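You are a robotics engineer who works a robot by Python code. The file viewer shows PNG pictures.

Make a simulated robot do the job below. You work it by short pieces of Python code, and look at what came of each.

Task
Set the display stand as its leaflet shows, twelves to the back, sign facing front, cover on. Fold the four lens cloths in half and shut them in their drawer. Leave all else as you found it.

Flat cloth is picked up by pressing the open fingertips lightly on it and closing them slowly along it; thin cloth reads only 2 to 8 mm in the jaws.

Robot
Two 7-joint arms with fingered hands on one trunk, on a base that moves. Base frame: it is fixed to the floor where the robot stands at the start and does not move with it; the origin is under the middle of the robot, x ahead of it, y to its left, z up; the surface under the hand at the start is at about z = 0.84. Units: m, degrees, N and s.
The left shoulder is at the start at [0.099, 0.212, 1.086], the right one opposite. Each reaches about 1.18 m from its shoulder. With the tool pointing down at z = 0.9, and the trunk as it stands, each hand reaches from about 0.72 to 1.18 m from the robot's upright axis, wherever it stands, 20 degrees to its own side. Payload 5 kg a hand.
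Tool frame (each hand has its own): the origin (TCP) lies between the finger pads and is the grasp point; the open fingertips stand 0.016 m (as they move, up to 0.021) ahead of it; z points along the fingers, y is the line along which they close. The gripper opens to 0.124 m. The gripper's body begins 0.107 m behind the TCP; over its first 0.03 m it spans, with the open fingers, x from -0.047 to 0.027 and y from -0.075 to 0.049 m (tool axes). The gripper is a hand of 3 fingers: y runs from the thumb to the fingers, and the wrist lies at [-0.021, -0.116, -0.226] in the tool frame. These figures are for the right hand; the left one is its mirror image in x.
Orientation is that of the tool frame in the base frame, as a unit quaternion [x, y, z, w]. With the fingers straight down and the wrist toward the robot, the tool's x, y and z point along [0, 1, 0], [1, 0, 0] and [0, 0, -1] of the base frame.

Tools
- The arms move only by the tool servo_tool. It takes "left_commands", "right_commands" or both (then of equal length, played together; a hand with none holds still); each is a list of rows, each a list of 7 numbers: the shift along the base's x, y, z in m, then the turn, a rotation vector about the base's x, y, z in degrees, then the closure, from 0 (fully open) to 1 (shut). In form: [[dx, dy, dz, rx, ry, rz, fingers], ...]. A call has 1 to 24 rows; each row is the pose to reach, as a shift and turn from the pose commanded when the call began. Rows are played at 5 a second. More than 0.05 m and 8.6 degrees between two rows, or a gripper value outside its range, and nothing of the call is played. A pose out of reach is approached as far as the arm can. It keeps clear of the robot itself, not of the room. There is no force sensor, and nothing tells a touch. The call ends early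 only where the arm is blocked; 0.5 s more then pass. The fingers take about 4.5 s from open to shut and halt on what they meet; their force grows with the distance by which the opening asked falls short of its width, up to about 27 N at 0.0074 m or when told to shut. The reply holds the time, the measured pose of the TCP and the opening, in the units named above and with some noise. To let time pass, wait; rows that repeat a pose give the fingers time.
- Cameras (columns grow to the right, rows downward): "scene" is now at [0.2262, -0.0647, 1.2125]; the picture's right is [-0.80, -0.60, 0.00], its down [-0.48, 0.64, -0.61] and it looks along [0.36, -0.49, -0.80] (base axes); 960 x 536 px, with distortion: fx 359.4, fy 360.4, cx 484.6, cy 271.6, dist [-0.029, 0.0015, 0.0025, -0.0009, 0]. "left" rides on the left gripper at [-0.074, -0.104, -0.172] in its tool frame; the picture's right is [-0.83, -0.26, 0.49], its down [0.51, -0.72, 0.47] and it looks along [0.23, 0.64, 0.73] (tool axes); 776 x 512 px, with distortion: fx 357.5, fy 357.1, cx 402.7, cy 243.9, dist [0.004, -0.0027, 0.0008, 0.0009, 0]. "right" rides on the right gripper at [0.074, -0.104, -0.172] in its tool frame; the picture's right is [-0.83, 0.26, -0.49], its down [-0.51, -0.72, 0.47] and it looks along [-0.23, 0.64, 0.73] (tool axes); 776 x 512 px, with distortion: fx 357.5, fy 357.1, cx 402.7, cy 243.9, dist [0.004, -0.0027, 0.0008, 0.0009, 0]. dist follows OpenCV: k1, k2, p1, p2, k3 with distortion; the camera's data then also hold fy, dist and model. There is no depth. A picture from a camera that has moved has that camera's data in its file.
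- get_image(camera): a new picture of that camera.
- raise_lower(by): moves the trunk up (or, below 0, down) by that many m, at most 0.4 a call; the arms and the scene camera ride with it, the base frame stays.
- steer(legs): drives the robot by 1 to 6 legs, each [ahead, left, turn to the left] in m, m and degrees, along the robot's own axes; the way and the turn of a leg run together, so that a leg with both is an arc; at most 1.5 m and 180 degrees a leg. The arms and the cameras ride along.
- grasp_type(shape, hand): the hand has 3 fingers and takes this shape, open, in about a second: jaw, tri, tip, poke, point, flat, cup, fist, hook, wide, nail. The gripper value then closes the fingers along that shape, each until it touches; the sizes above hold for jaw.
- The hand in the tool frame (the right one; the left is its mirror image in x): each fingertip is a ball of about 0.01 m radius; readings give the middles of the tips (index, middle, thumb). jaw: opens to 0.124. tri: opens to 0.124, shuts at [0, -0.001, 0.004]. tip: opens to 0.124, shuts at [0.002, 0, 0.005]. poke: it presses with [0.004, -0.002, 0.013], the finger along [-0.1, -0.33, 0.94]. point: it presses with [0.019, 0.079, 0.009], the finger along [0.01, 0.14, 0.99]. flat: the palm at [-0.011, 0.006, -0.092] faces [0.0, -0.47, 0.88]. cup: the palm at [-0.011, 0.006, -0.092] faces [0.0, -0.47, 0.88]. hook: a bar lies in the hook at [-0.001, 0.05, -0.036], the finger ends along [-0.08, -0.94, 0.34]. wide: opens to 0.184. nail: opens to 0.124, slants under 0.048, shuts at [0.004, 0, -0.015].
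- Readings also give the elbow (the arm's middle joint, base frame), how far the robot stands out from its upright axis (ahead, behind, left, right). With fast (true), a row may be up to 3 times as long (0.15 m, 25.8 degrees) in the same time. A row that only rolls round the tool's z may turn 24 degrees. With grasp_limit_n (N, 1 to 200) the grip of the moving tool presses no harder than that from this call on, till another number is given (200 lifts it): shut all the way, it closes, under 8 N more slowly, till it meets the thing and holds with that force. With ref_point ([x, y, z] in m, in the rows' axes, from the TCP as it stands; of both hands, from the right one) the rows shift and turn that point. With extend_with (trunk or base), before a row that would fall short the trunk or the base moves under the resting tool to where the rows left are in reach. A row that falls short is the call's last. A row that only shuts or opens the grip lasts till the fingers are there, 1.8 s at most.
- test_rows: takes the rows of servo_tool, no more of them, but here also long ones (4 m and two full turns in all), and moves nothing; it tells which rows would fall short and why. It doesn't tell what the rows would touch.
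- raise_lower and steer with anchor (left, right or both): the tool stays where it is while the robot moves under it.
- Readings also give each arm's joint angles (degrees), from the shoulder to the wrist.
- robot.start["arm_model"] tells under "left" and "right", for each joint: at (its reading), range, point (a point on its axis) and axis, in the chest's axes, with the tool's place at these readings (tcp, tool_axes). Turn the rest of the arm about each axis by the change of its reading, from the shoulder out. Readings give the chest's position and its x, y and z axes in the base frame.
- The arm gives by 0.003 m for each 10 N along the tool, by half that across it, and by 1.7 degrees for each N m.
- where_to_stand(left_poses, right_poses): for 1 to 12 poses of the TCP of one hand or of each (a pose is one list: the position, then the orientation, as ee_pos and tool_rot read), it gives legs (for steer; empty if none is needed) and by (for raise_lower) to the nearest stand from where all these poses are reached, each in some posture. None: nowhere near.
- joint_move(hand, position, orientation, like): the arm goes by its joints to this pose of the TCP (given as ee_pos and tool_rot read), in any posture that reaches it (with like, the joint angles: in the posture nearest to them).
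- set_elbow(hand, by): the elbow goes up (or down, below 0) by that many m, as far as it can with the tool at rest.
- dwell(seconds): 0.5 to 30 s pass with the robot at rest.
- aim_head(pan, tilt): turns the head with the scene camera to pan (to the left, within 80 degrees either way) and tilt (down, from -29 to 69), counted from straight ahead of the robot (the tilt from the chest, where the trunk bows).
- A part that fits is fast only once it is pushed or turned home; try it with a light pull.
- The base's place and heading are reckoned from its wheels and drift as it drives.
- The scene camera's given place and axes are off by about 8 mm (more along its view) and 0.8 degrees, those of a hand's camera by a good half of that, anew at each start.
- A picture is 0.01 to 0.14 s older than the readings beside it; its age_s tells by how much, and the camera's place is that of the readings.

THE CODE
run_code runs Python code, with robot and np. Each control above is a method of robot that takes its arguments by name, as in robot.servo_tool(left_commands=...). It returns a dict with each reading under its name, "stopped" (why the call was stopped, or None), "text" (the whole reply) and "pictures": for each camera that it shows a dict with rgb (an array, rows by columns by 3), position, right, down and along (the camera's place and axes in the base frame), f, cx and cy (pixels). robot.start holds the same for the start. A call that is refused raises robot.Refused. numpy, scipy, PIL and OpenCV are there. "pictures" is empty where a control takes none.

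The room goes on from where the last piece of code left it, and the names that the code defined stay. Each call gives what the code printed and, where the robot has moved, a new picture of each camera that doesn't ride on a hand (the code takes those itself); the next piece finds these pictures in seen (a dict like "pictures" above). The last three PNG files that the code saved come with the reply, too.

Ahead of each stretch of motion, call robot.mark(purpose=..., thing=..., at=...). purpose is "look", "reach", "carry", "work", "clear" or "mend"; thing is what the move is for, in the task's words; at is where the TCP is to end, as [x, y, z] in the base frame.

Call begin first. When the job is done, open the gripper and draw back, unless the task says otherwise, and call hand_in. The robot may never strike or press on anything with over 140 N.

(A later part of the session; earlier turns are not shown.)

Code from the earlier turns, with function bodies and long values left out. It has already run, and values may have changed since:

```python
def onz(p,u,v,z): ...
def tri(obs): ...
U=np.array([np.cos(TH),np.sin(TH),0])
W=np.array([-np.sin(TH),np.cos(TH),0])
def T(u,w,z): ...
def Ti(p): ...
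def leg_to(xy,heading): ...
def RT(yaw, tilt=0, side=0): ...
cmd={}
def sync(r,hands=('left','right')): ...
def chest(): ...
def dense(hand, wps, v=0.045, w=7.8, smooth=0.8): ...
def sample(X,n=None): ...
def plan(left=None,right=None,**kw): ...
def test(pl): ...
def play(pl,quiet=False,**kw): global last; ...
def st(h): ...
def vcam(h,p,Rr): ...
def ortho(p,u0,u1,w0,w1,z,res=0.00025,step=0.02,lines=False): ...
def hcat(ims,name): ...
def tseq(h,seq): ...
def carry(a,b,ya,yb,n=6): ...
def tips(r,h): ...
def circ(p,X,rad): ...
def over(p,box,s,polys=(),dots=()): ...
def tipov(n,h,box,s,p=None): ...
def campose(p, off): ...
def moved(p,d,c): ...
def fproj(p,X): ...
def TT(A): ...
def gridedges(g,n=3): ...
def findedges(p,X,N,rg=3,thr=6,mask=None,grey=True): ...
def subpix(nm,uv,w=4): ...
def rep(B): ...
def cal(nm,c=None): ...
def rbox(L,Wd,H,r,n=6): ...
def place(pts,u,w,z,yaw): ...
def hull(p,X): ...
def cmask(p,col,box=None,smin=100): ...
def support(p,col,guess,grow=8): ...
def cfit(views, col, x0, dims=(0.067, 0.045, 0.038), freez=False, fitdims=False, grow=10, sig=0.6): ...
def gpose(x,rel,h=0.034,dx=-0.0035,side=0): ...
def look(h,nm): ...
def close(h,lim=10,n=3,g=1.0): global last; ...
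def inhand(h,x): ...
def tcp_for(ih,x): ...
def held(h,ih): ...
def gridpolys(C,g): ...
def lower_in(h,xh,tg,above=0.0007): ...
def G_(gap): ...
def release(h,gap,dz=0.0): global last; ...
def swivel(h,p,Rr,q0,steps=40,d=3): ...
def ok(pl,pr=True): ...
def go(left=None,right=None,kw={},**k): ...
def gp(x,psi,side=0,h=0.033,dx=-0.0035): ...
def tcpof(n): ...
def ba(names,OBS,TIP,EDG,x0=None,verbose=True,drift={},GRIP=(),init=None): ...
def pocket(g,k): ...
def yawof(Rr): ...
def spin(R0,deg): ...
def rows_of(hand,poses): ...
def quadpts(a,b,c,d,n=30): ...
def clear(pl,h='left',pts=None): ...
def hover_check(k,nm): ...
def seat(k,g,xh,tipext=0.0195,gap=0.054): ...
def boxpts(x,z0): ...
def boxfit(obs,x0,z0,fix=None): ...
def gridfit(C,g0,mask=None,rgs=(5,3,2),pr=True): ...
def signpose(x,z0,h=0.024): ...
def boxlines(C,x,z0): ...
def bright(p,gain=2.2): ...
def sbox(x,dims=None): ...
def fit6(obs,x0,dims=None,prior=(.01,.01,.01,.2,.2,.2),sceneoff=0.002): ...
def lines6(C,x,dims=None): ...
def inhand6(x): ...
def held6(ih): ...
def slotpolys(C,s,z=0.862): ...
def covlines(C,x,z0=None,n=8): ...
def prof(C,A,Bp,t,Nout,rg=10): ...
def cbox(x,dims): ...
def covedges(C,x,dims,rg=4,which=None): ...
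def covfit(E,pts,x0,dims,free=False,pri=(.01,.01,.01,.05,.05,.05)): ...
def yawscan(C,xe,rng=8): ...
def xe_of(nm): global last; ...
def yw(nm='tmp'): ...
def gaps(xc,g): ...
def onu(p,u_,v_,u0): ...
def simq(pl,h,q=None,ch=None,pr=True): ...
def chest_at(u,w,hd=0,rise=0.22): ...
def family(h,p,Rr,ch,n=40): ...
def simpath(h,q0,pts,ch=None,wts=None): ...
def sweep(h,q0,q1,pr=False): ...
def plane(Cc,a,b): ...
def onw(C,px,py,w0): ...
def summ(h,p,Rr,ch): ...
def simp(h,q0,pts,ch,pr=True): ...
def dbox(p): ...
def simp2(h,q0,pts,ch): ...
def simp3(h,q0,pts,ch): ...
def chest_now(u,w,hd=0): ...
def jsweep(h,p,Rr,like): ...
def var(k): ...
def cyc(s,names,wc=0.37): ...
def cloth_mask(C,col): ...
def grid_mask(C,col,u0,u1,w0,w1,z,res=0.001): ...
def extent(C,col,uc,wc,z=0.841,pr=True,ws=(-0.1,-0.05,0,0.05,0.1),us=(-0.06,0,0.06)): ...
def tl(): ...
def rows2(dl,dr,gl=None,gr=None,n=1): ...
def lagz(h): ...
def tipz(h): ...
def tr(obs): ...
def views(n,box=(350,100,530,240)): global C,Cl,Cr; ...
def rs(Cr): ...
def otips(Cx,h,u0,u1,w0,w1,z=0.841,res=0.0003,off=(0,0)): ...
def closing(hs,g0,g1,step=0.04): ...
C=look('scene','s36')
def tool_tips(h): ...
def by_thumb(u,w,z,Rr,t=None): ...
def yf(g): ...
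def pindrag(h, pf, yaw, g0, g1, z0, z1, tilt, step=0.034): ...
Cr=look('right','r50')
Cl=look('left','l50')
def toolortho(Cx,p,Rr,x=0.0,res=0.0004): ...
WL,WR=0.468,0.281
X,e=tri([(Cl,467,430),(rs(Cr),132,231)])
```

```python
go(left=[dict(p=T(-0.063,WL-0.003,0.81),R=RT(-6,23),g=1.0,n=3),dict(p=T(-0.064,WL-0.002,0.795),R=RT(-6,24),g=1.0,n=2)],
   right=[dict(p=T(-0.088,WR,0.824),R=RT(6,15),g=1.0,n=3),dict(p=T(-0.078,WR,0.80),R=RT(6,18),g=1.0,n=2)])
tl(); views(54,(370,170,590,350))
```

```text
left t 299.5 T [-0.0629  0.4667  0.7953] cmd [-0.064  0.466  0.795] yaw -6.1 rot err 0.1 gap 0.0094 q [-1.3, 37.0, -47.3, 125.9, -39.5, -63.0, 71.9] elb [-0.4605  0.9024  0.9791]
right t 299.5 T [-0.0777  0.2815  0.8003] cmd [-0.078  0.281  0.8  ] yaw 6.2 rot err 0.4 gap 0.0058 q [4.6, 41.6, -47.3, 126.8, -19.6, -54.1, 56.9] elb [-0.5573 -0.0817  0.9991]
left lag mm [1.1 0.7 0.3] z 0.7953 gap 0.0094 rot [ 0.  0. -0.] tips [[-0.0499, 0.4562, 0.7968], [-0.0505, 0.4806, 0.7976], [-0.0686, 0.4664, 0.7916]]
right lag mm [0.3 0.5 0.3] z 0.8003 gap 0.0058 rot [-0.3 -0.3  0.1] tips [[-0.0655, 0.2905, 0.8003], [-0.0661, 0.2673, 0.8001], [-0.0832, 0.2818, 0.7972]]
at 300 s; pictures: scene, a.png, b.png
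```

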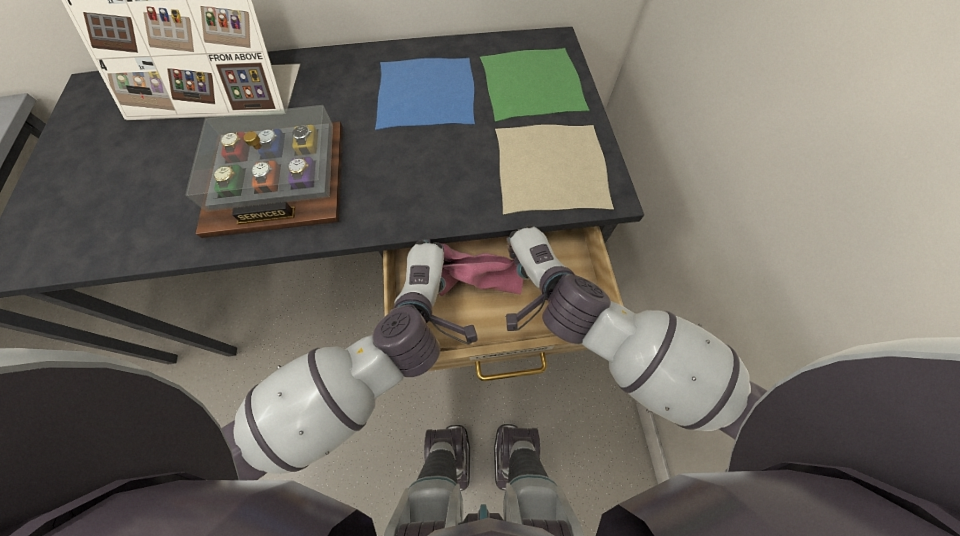

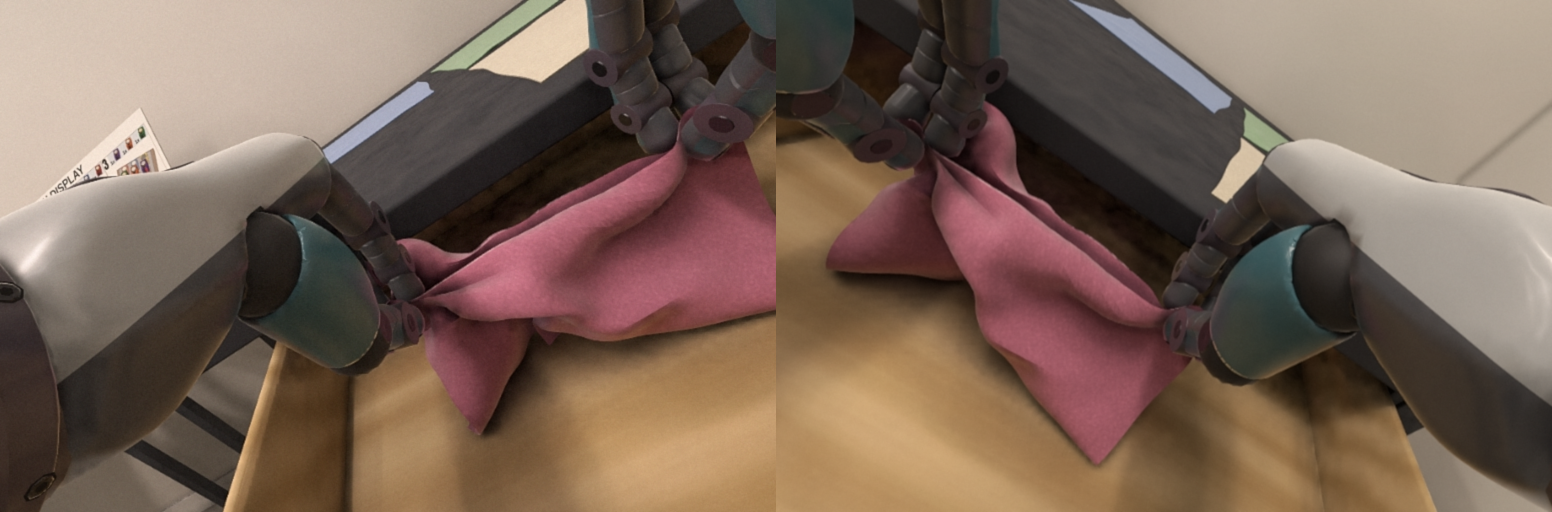

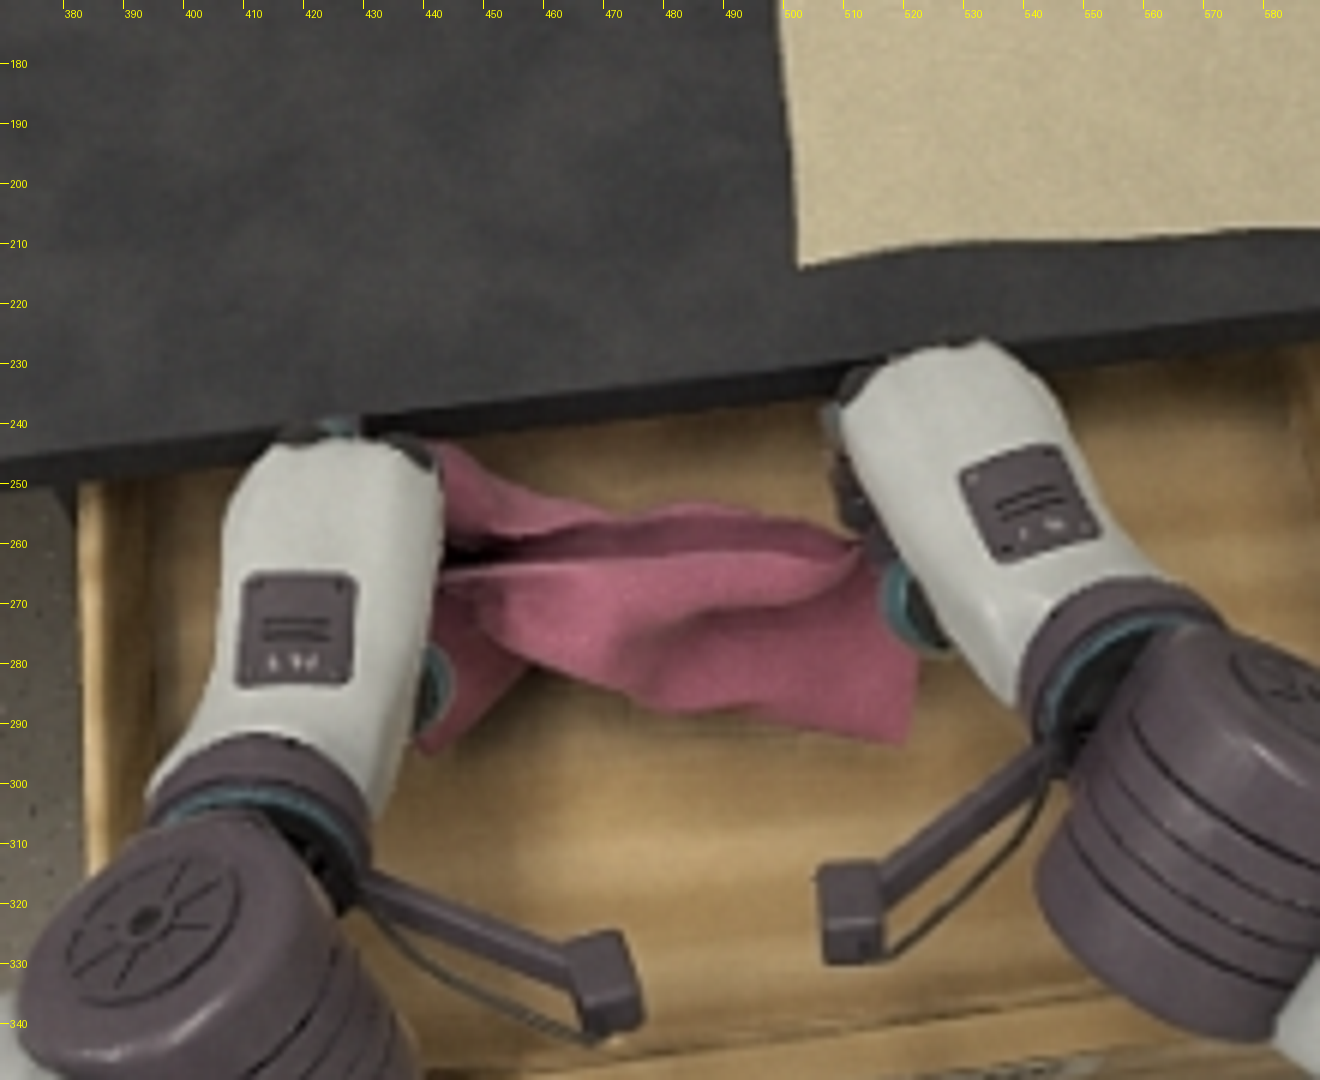

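```python
Lw=[dict(p=T(-0.105,0.466,0.786),R=RT(-5,17),g=1.0,n=3),dict(p=T(-0.15,0.465,0.768),R=RT(-4,9),g=1.0,n=3),dict(p=T(-0.178,0.464,0.748),R=RT(-3,3),g=1.0,n=3)]
Rw=[dict(p=T(-0.102,0.280,0.79),R=RT(5,16),g=1.0,n=3),dict(p=T(-0.13,0.279,0.77),R=RT(4,13),g=1.0,n=3),dict(p=T(-0.148,0.278,0.75),R=RT(4,10),g=1.0,n=3)]
pl=plan(left=Lw,right=Rw); print(ok(pl)); simq(pl,'right')
r=play(pl); tl(); views(55,(370,190,590,370))
```

```text
True
   [  5.  42. -47. 127. -19. -54.  57.] [-0.56 -0.08  1.  ] 0.0
   [  4.  42. -47. 127. -19. -55.  57.] [-0.56 -0.08  1.  ] 0.0001
   [  3.  42. -47. 127. -20. -55.  57.] [-0.57 -0.08  1.  ] 0.0001
   [  2.  42. -47. 128. -20. -56.  58.] [-0.57 -0.08  1.  ] 0.0001
   [  2.  42. -48. 128. -20. -56.  58.] [-0.58 -0.08  1.  ] 0.0001
   [  1.  42. -48. 128. -20. -57.  58.] [-0.58 -0.08  1.  ] 0.0001
   [  0.  42. -48. 128. -20. -57.  58.] [-0.59 -0.08  1.  ] 0.0001
   [ -0.  42. -48. 127. -20. -57.  58.] [-0.59 -0.08  1.  ] 0.0001
   [ -0.  42. -48. 127. -20. -57.  58.] [-0.59 -0.08  1.  ] 0.0001
   [ -1.  42. -49. 127. -19. -57.  58.] [-0.59 -0.08  1.  ] 0.0001
   [ -1.  42. -49. 127. -19. -57.  58.] [-0.59 -0.08  1.  ] 0.0
   [ -1.  42. -49. 127. -19. -57.  58.] [-0.59 -0.08  1.  ] 0.0
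left t 302.1 T [-0.1779  0.4651  0.7476] cmd [-0.178  0.464  0.748] yaw -2.8 rot err 0.2 gap 0.0094 q [-5.6, 35.0, -48.8, 129.4, -24.7, -75.8, 66.0] elb [-0.4938  0.8924  0.9739]
right t 302.1 T [-0.1475  0.2788  0.7501] cmd [-0.148  0.278  0.75 ] yaw 4.1 rot err 0.3 gap 0.0058 q [-0.6, 42.3, -48.7, 126.6, -19.3, -57.6, 58.1] elb [-0.5918 -0.0816  1.0038]
left lag mm [ 0.1  1.1 -0.4] z 0.7476 gap 0.0094 rot [0.1 0.1 0.2] tips [[-0.1648, 0.4554, 0.744], [-0.1662, 0.4797, 0.7459], [-0.1846, 0.4646, 0.7462]]
right lag mm [0.5 0.8 0.1] z 0.7501 gap 0.0058 rot [-0.3 -0.   0.1] tips [[-0.1351, 0.2874, 0.7482], [-0.1366, 0.2642, 0.7485], [-0.1534, 0.2792, 0.7478]]
at 302 s; pictures: scene, a.png, b.png
```

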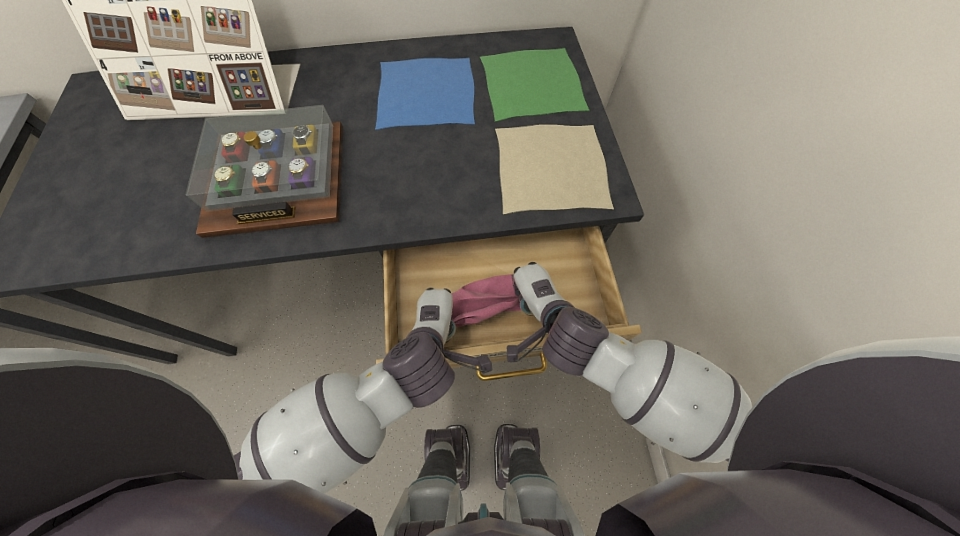

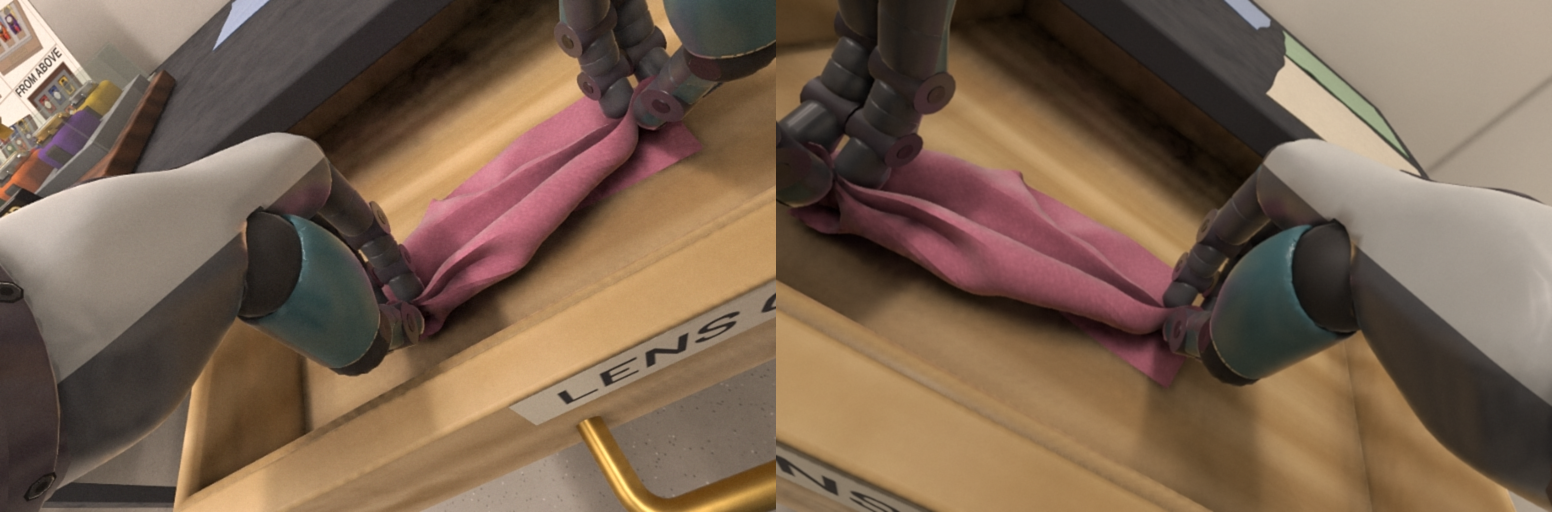

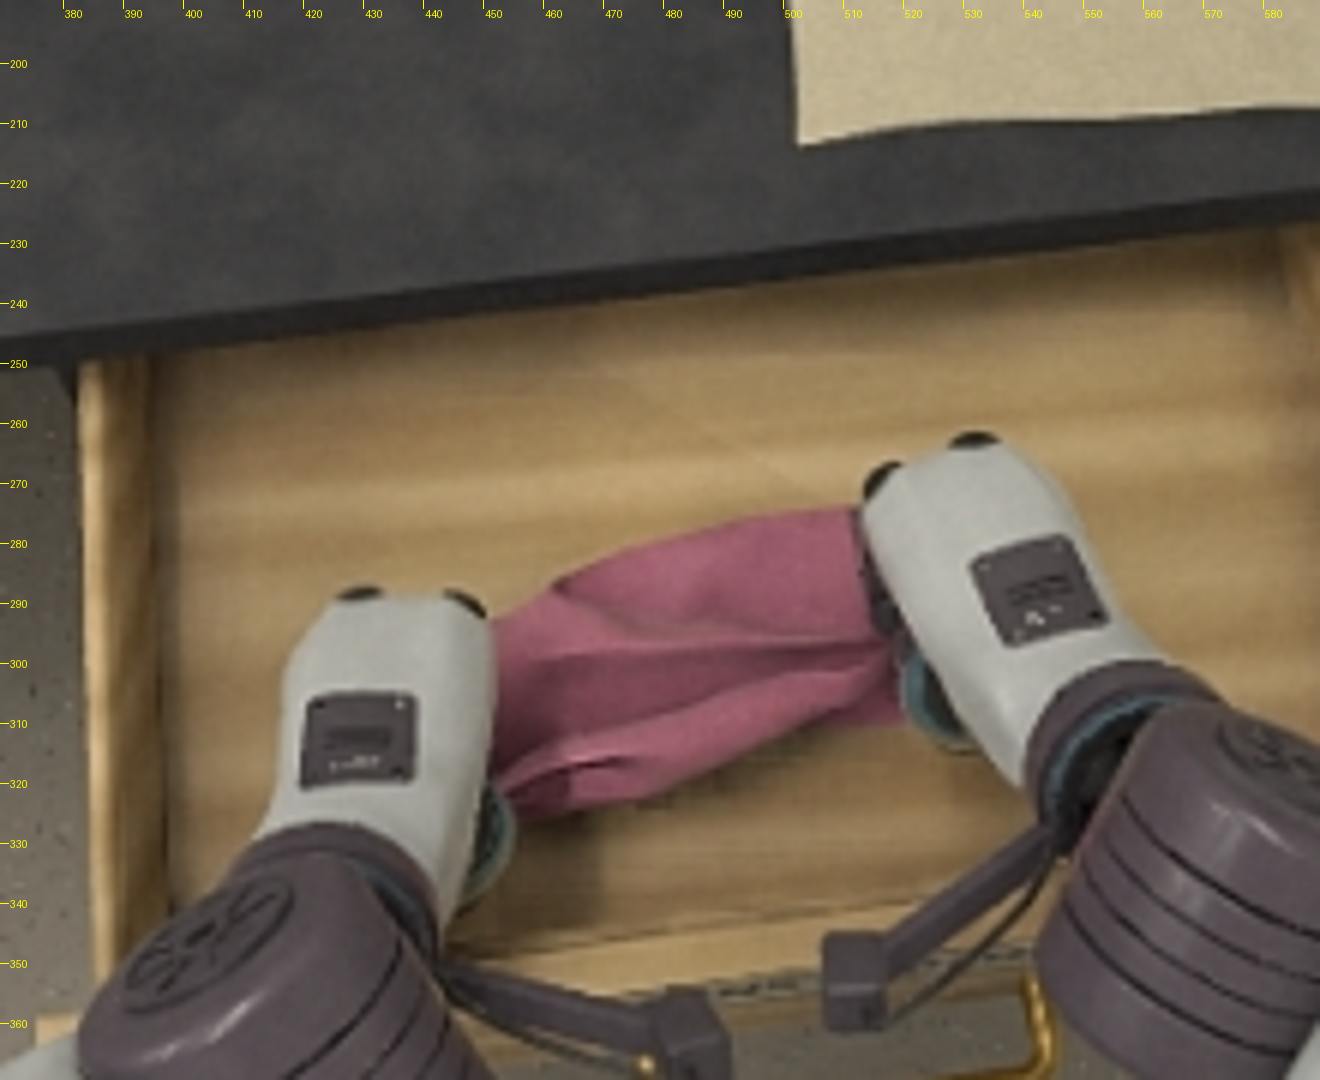

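```python
Lp=[(-0.15,0.470,0.80,4),(-0.085,0.495,0.895,6),(-0.025,0.525,0.955,4),(0.06,0.545,0.955,0),(0.108,0.552,0.93,0),(0.115,0.553,0.895,0),(0.118,0.553,0.868,0)]
Rp=[(-0.13,0.285,0.81,8),(-0.078,0.312,0.93,8),(-0.025,0.345,1.0,5),(0.06,0.365,1.0,0),(0.13,0.371,0.962,0),(0.168,0.376,0.912,0),(0.186,0.379,0.868,0)]
Lw=[dict(p=T(u,w,z),R=RT(-6,t),g=1.0,n=3) for u,w,z,t in Lp]; Rw=[dict(p=T(u,w,z),R=RT(6,t),g=1.0,n=3) for u,w,z,t in Rp]
pl=plan(left=Lw,right=Rw); print(len(pl['left']),ok(pl)); simq(pl,'left')
print([round(float(np.linalg.norm(a[0]-b[0]-0.005*U-0.007*W)),3) for a,b in zip(pl['left'],pl['right'])])
```

```text
23 True
   [ -5.  35. -49. 130. -24. -76.  66.] [-0.49  0.89  0.97] 0.0001
   [ -2.  37. -47. 135. -18. -79.  61.] [-0.46  0.91  0.98] 0.0
   [  6.  40. -40. 141.  -6. -86.  56.] [-0.4   0.92  0.99] 0.0
   [ 14.  42. -32. 141.   9. -90.  52.] [-0.35  0.93  1.01] 0.0
   [ 22.  42. -29. 130.  19. -89.  47.] [-0.3   0.92  1.03] 0.0
   [ 24.  40. -29. 123.  20. -84.  44.] [-0.28  0.91  1.03] 0.0
   [ 23.  40. -30. 119.  19. -80.  43.] [-0.29  0.9   1.02] 0.0002
   [ 22.  39. -31. 117.  17. -77.  43.] [-0.3   0.9   1.01] 0.0001
   [ 22.  39. -31. 117.  17. -77.  43.] [-0.3   0.9   1.01] 0.0
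[0.182, 0.181, 0.181, 0.18, 0.179, 0.179, 0.18, 0.179, 0.179, 0.179, 0.179, 0.179, 0.179, 0.178, 0.178, 0.179, 0.179, 0.179, 0.18, 0.181, 0.181, 0.182, 0.182]
at 303 s; pictures: scene
```

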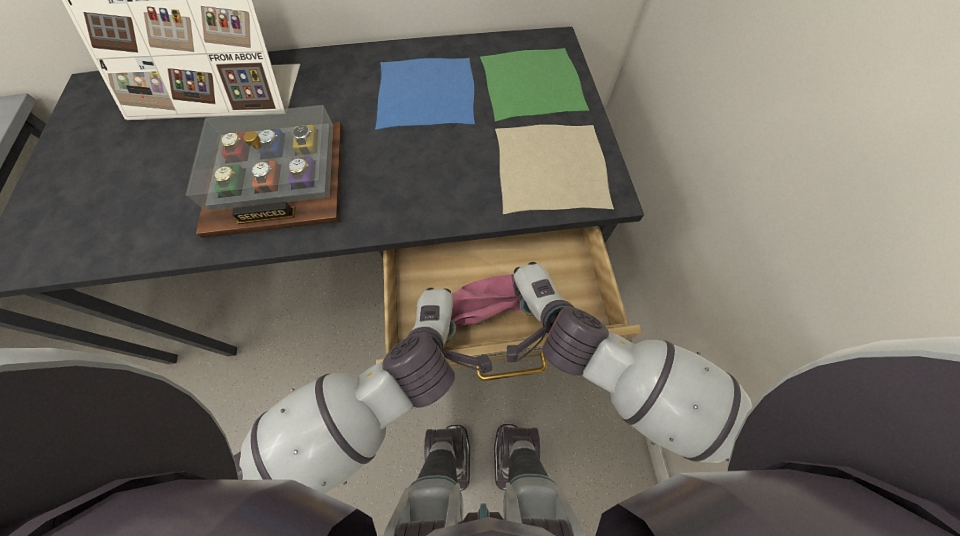

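```python
robot.mark(purpose='mend',thing='pink lens cloth',at=[float(x) for x in T(0.118,0.553,0.868)])
A={h:pl[h][:15] for h in pl}; B={h:pl[h][15:] for h in pl}
r=play(A); views(56,(340,110,540,270))
```

```text
left t 306.5 T [0.0912 0.55   0.9391] cmd [0.091  0.5495 0.9388] yaw -6.0 rot err 0.2 gap 0.009 q [23.9, 41.2, -29.3, 125.1, 20.5, -85.4, 44.8] elb [-0.2849  0.9125  1.0279]
right t 306.5 T [0.1047 0.3697 0.9753] cmd [0.1052 0.3689 0.9754] yaw 6.1 rot err 0.3 gap 0.0058 q [39.7, 18.9, -44.5, 115.3, 15.9, -92.3, 37.3] elb [-0.2749  0.0454  0.9989]
at 307 s; pictures: scene, a.png, b.png
```

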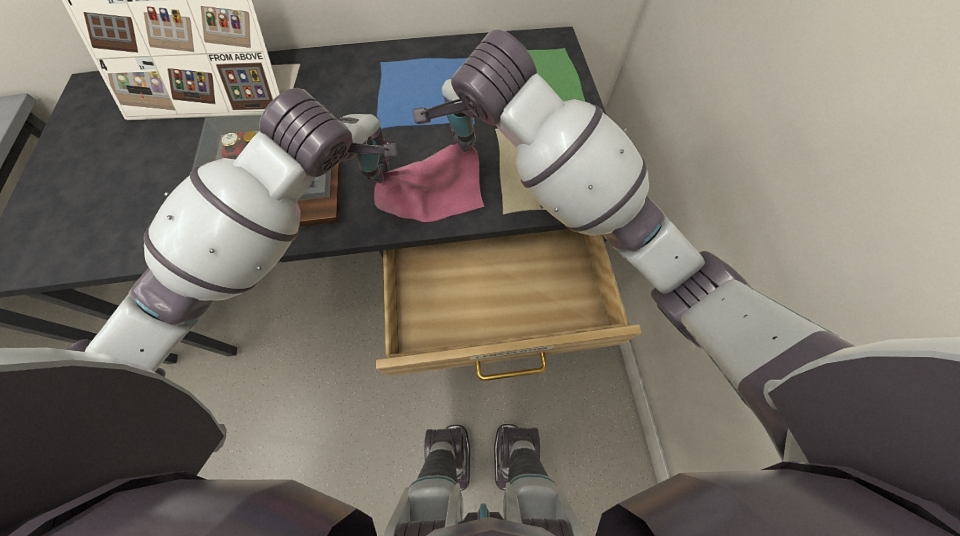

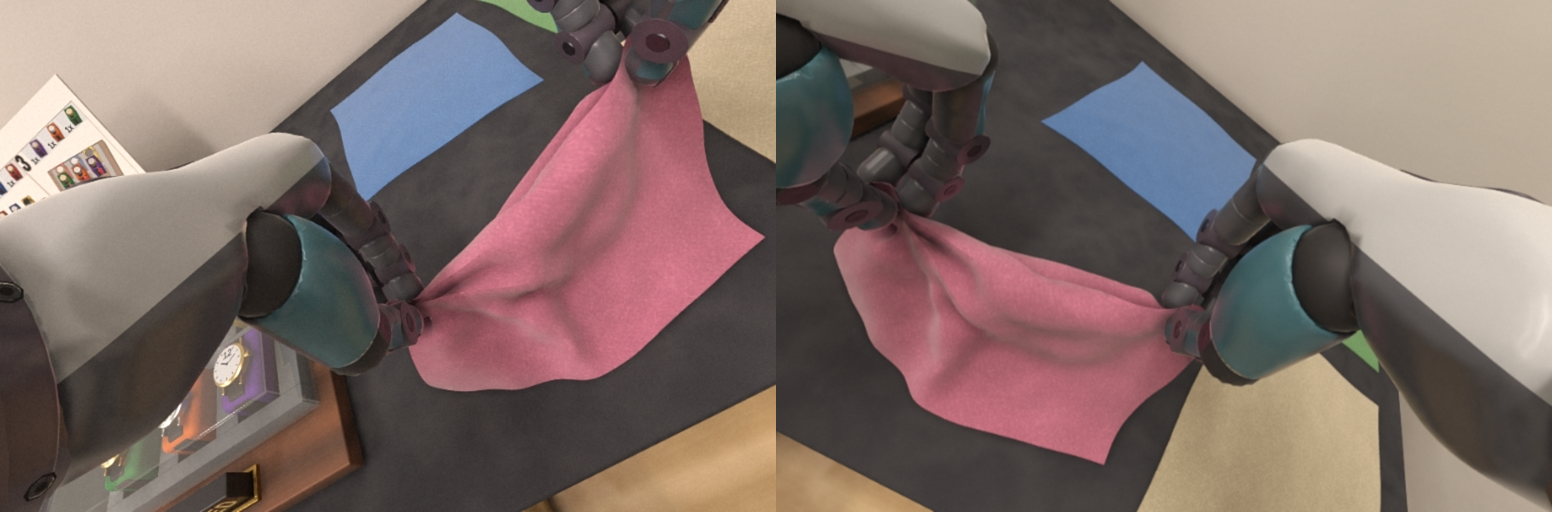

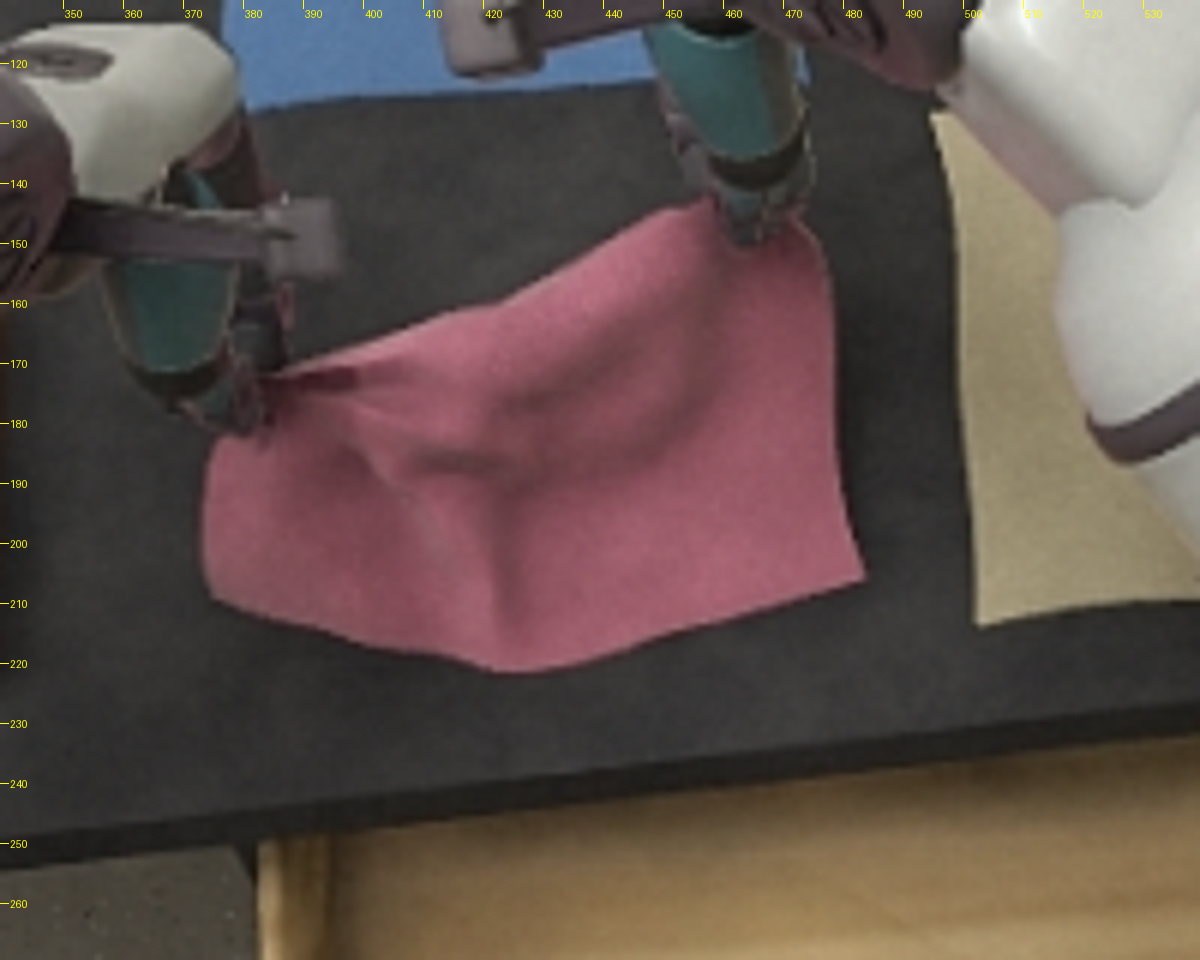

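```python
Lp=[(0.112,0.553,0.915),(0.13,0.554,0.888),(0.143,0.555,0.866)]
Rp=[(0.145,0.372,0.945),(0.18,0.376,0.905),(0.205,0.379,0.866)]
go(left=[dict(p=T(*p),R=RT(-6),g=1.0,n=3) for p in Lp],right=[dict(p=T(*p),R=RT(6),g=1.0,n=3) for p in Rp])
views(57)
hcat([ortho(Cx,-0.02,0.30,0.30,0.62,0.841,res=0.0005,step=0.02,lines=False) for Cx in (C,Cl,Cr)],'c')
```

```text
left t 311.6 T [0.1433 0.5561 0.8662] cmd [0.143 0.555 0.866] yaw -6.0 rot err 0.2 gap 0.009 q [24.1, 38.4, -31.1, 112.9, 18.3, -75.4, 41.5] elb [-0.2821  0.8927  1.0141]
right t 311.6 T [0.205  0.3806 0.8666] cmd [0.205 0.379 0.866] yaw 6.0 rot err 0.2 gap 0.0058 q [41.5, 14.1, -46.8, 92.8, 13.8, -74.8, 34.0] elb [-0.2519  0.0838  0.9999]
at 312 s; pictures: scene, a.png, b.png, c.png
```

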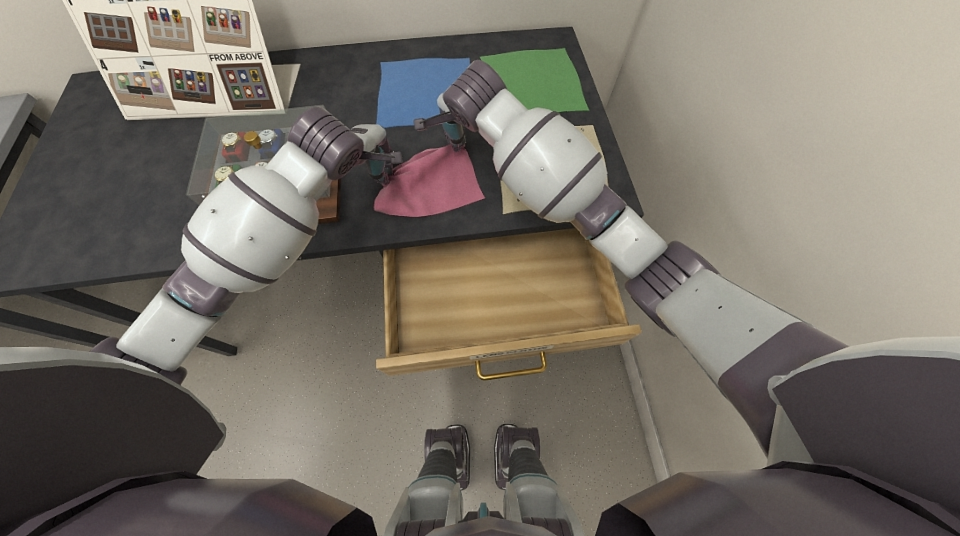

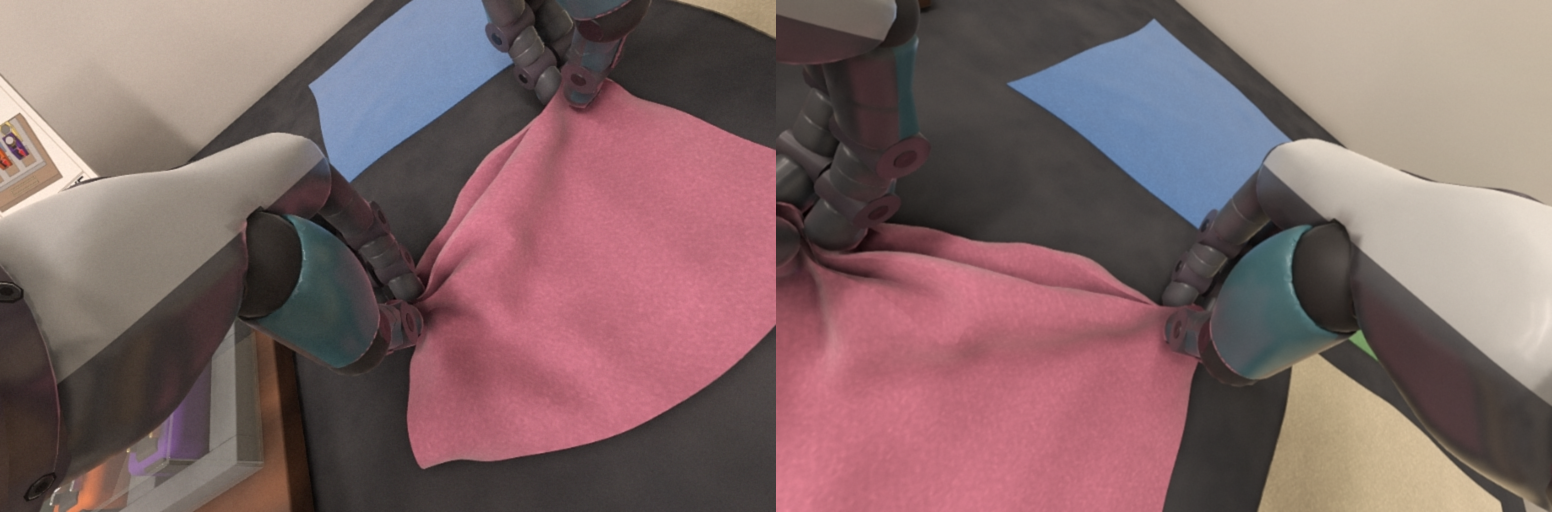

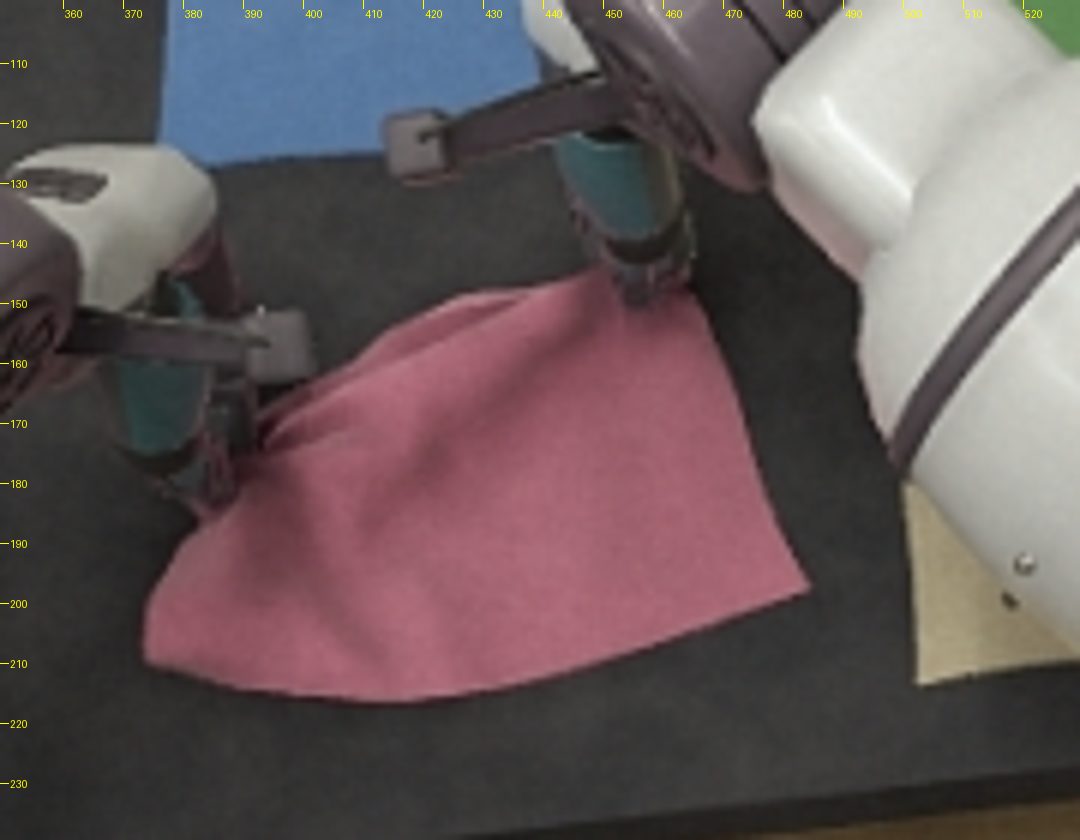

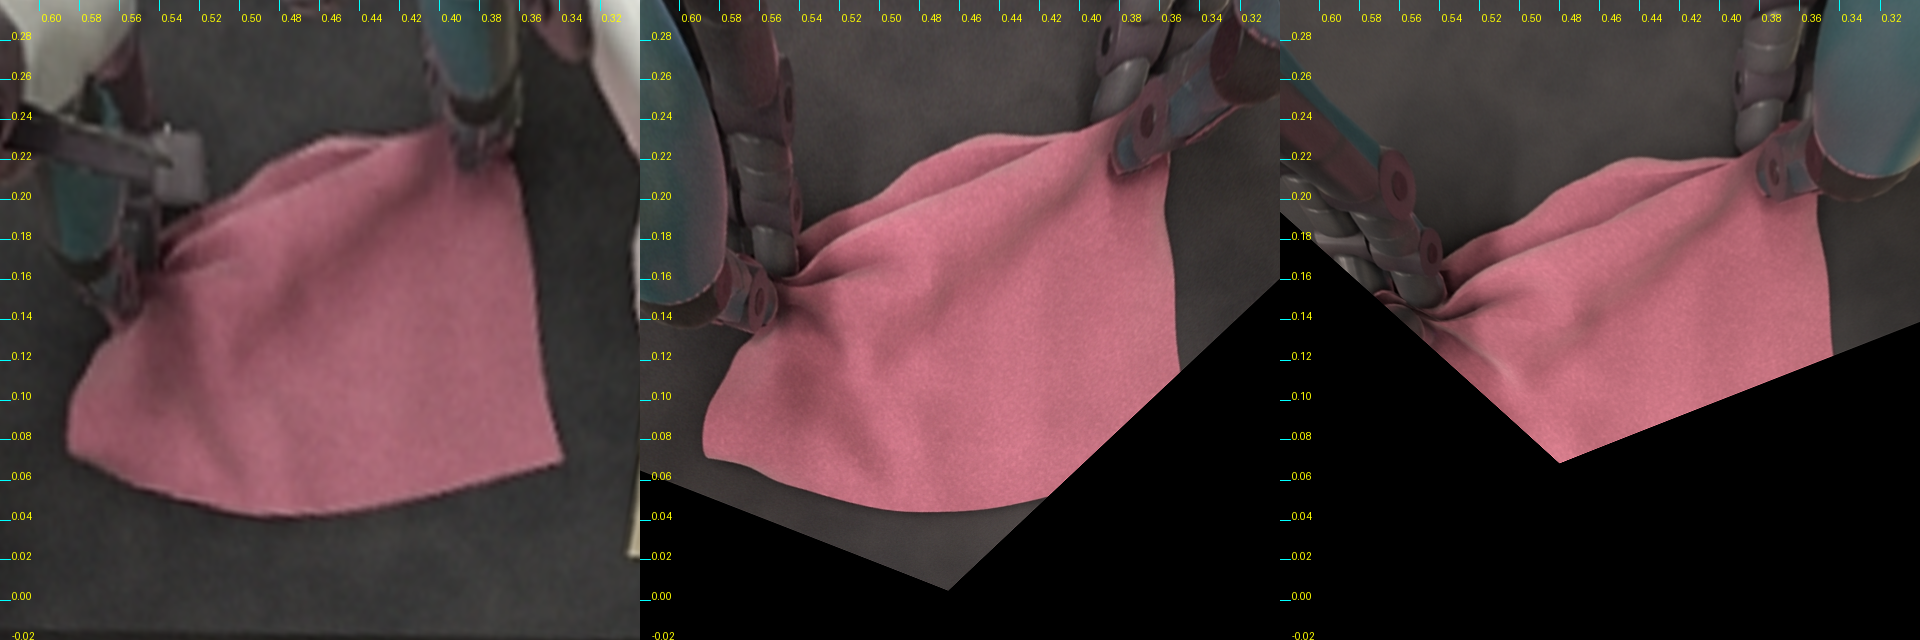

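```python
G5=G_(0.052)
robot.mark(purpose='mend',thing='pink lens cloth',at=[float(x) for x in T(0.10,0.565,0.91)])
r=play({h:[(cmd[h][0],cmd[h][1],G_(0.03))] for h in ('left','right')},quiet=True)
go(left=[dict(p=T(0.14,0.558,0.905),R=RT(-8),g=G_(0.04),n=3),dict(p=T(0.105,0.572,0.925),R=RT(-12),g=G5,n=3)],right=[dict(p=T(0.195,0.376,0.905),R=RT(7),g=G_(0.04),n=3),dict(p=T(0.105,0.352,0.925),R=RT(12),g=G5,n=3)])
views(58)
hcat([ortho(Cx,-0.02,0.30,0.30,0.62,0.841,res=0.0005,step=0.02,lines=False) for Cx in (C,Cl,Cr)],'c')
```

```text
left t 314.7 T [0.1051 0.5737 0.9247] cmd [0.105 0.572 0.925] yaw -11.8 rot err 0.3 gap 0.05 q [23.0, 44.9, -28.5, 122.0, 26.0, -77.8, 38.9] elb [-0.2913  0.9378  1.047 ]
right t 314.7 T [0.1054 0.3527 0.9247] cmd [0.105 0.352 0.925] yaw 12.2 rot err 0.2 gap 0.0504 q [36.5, 22.5, -44.6, 112.5, 19.2, -82.9, 31.5] elb [-0.3031  0.0212  0.9942]
at 315 s; pictures: scene, a.png, b.png, c.png
```

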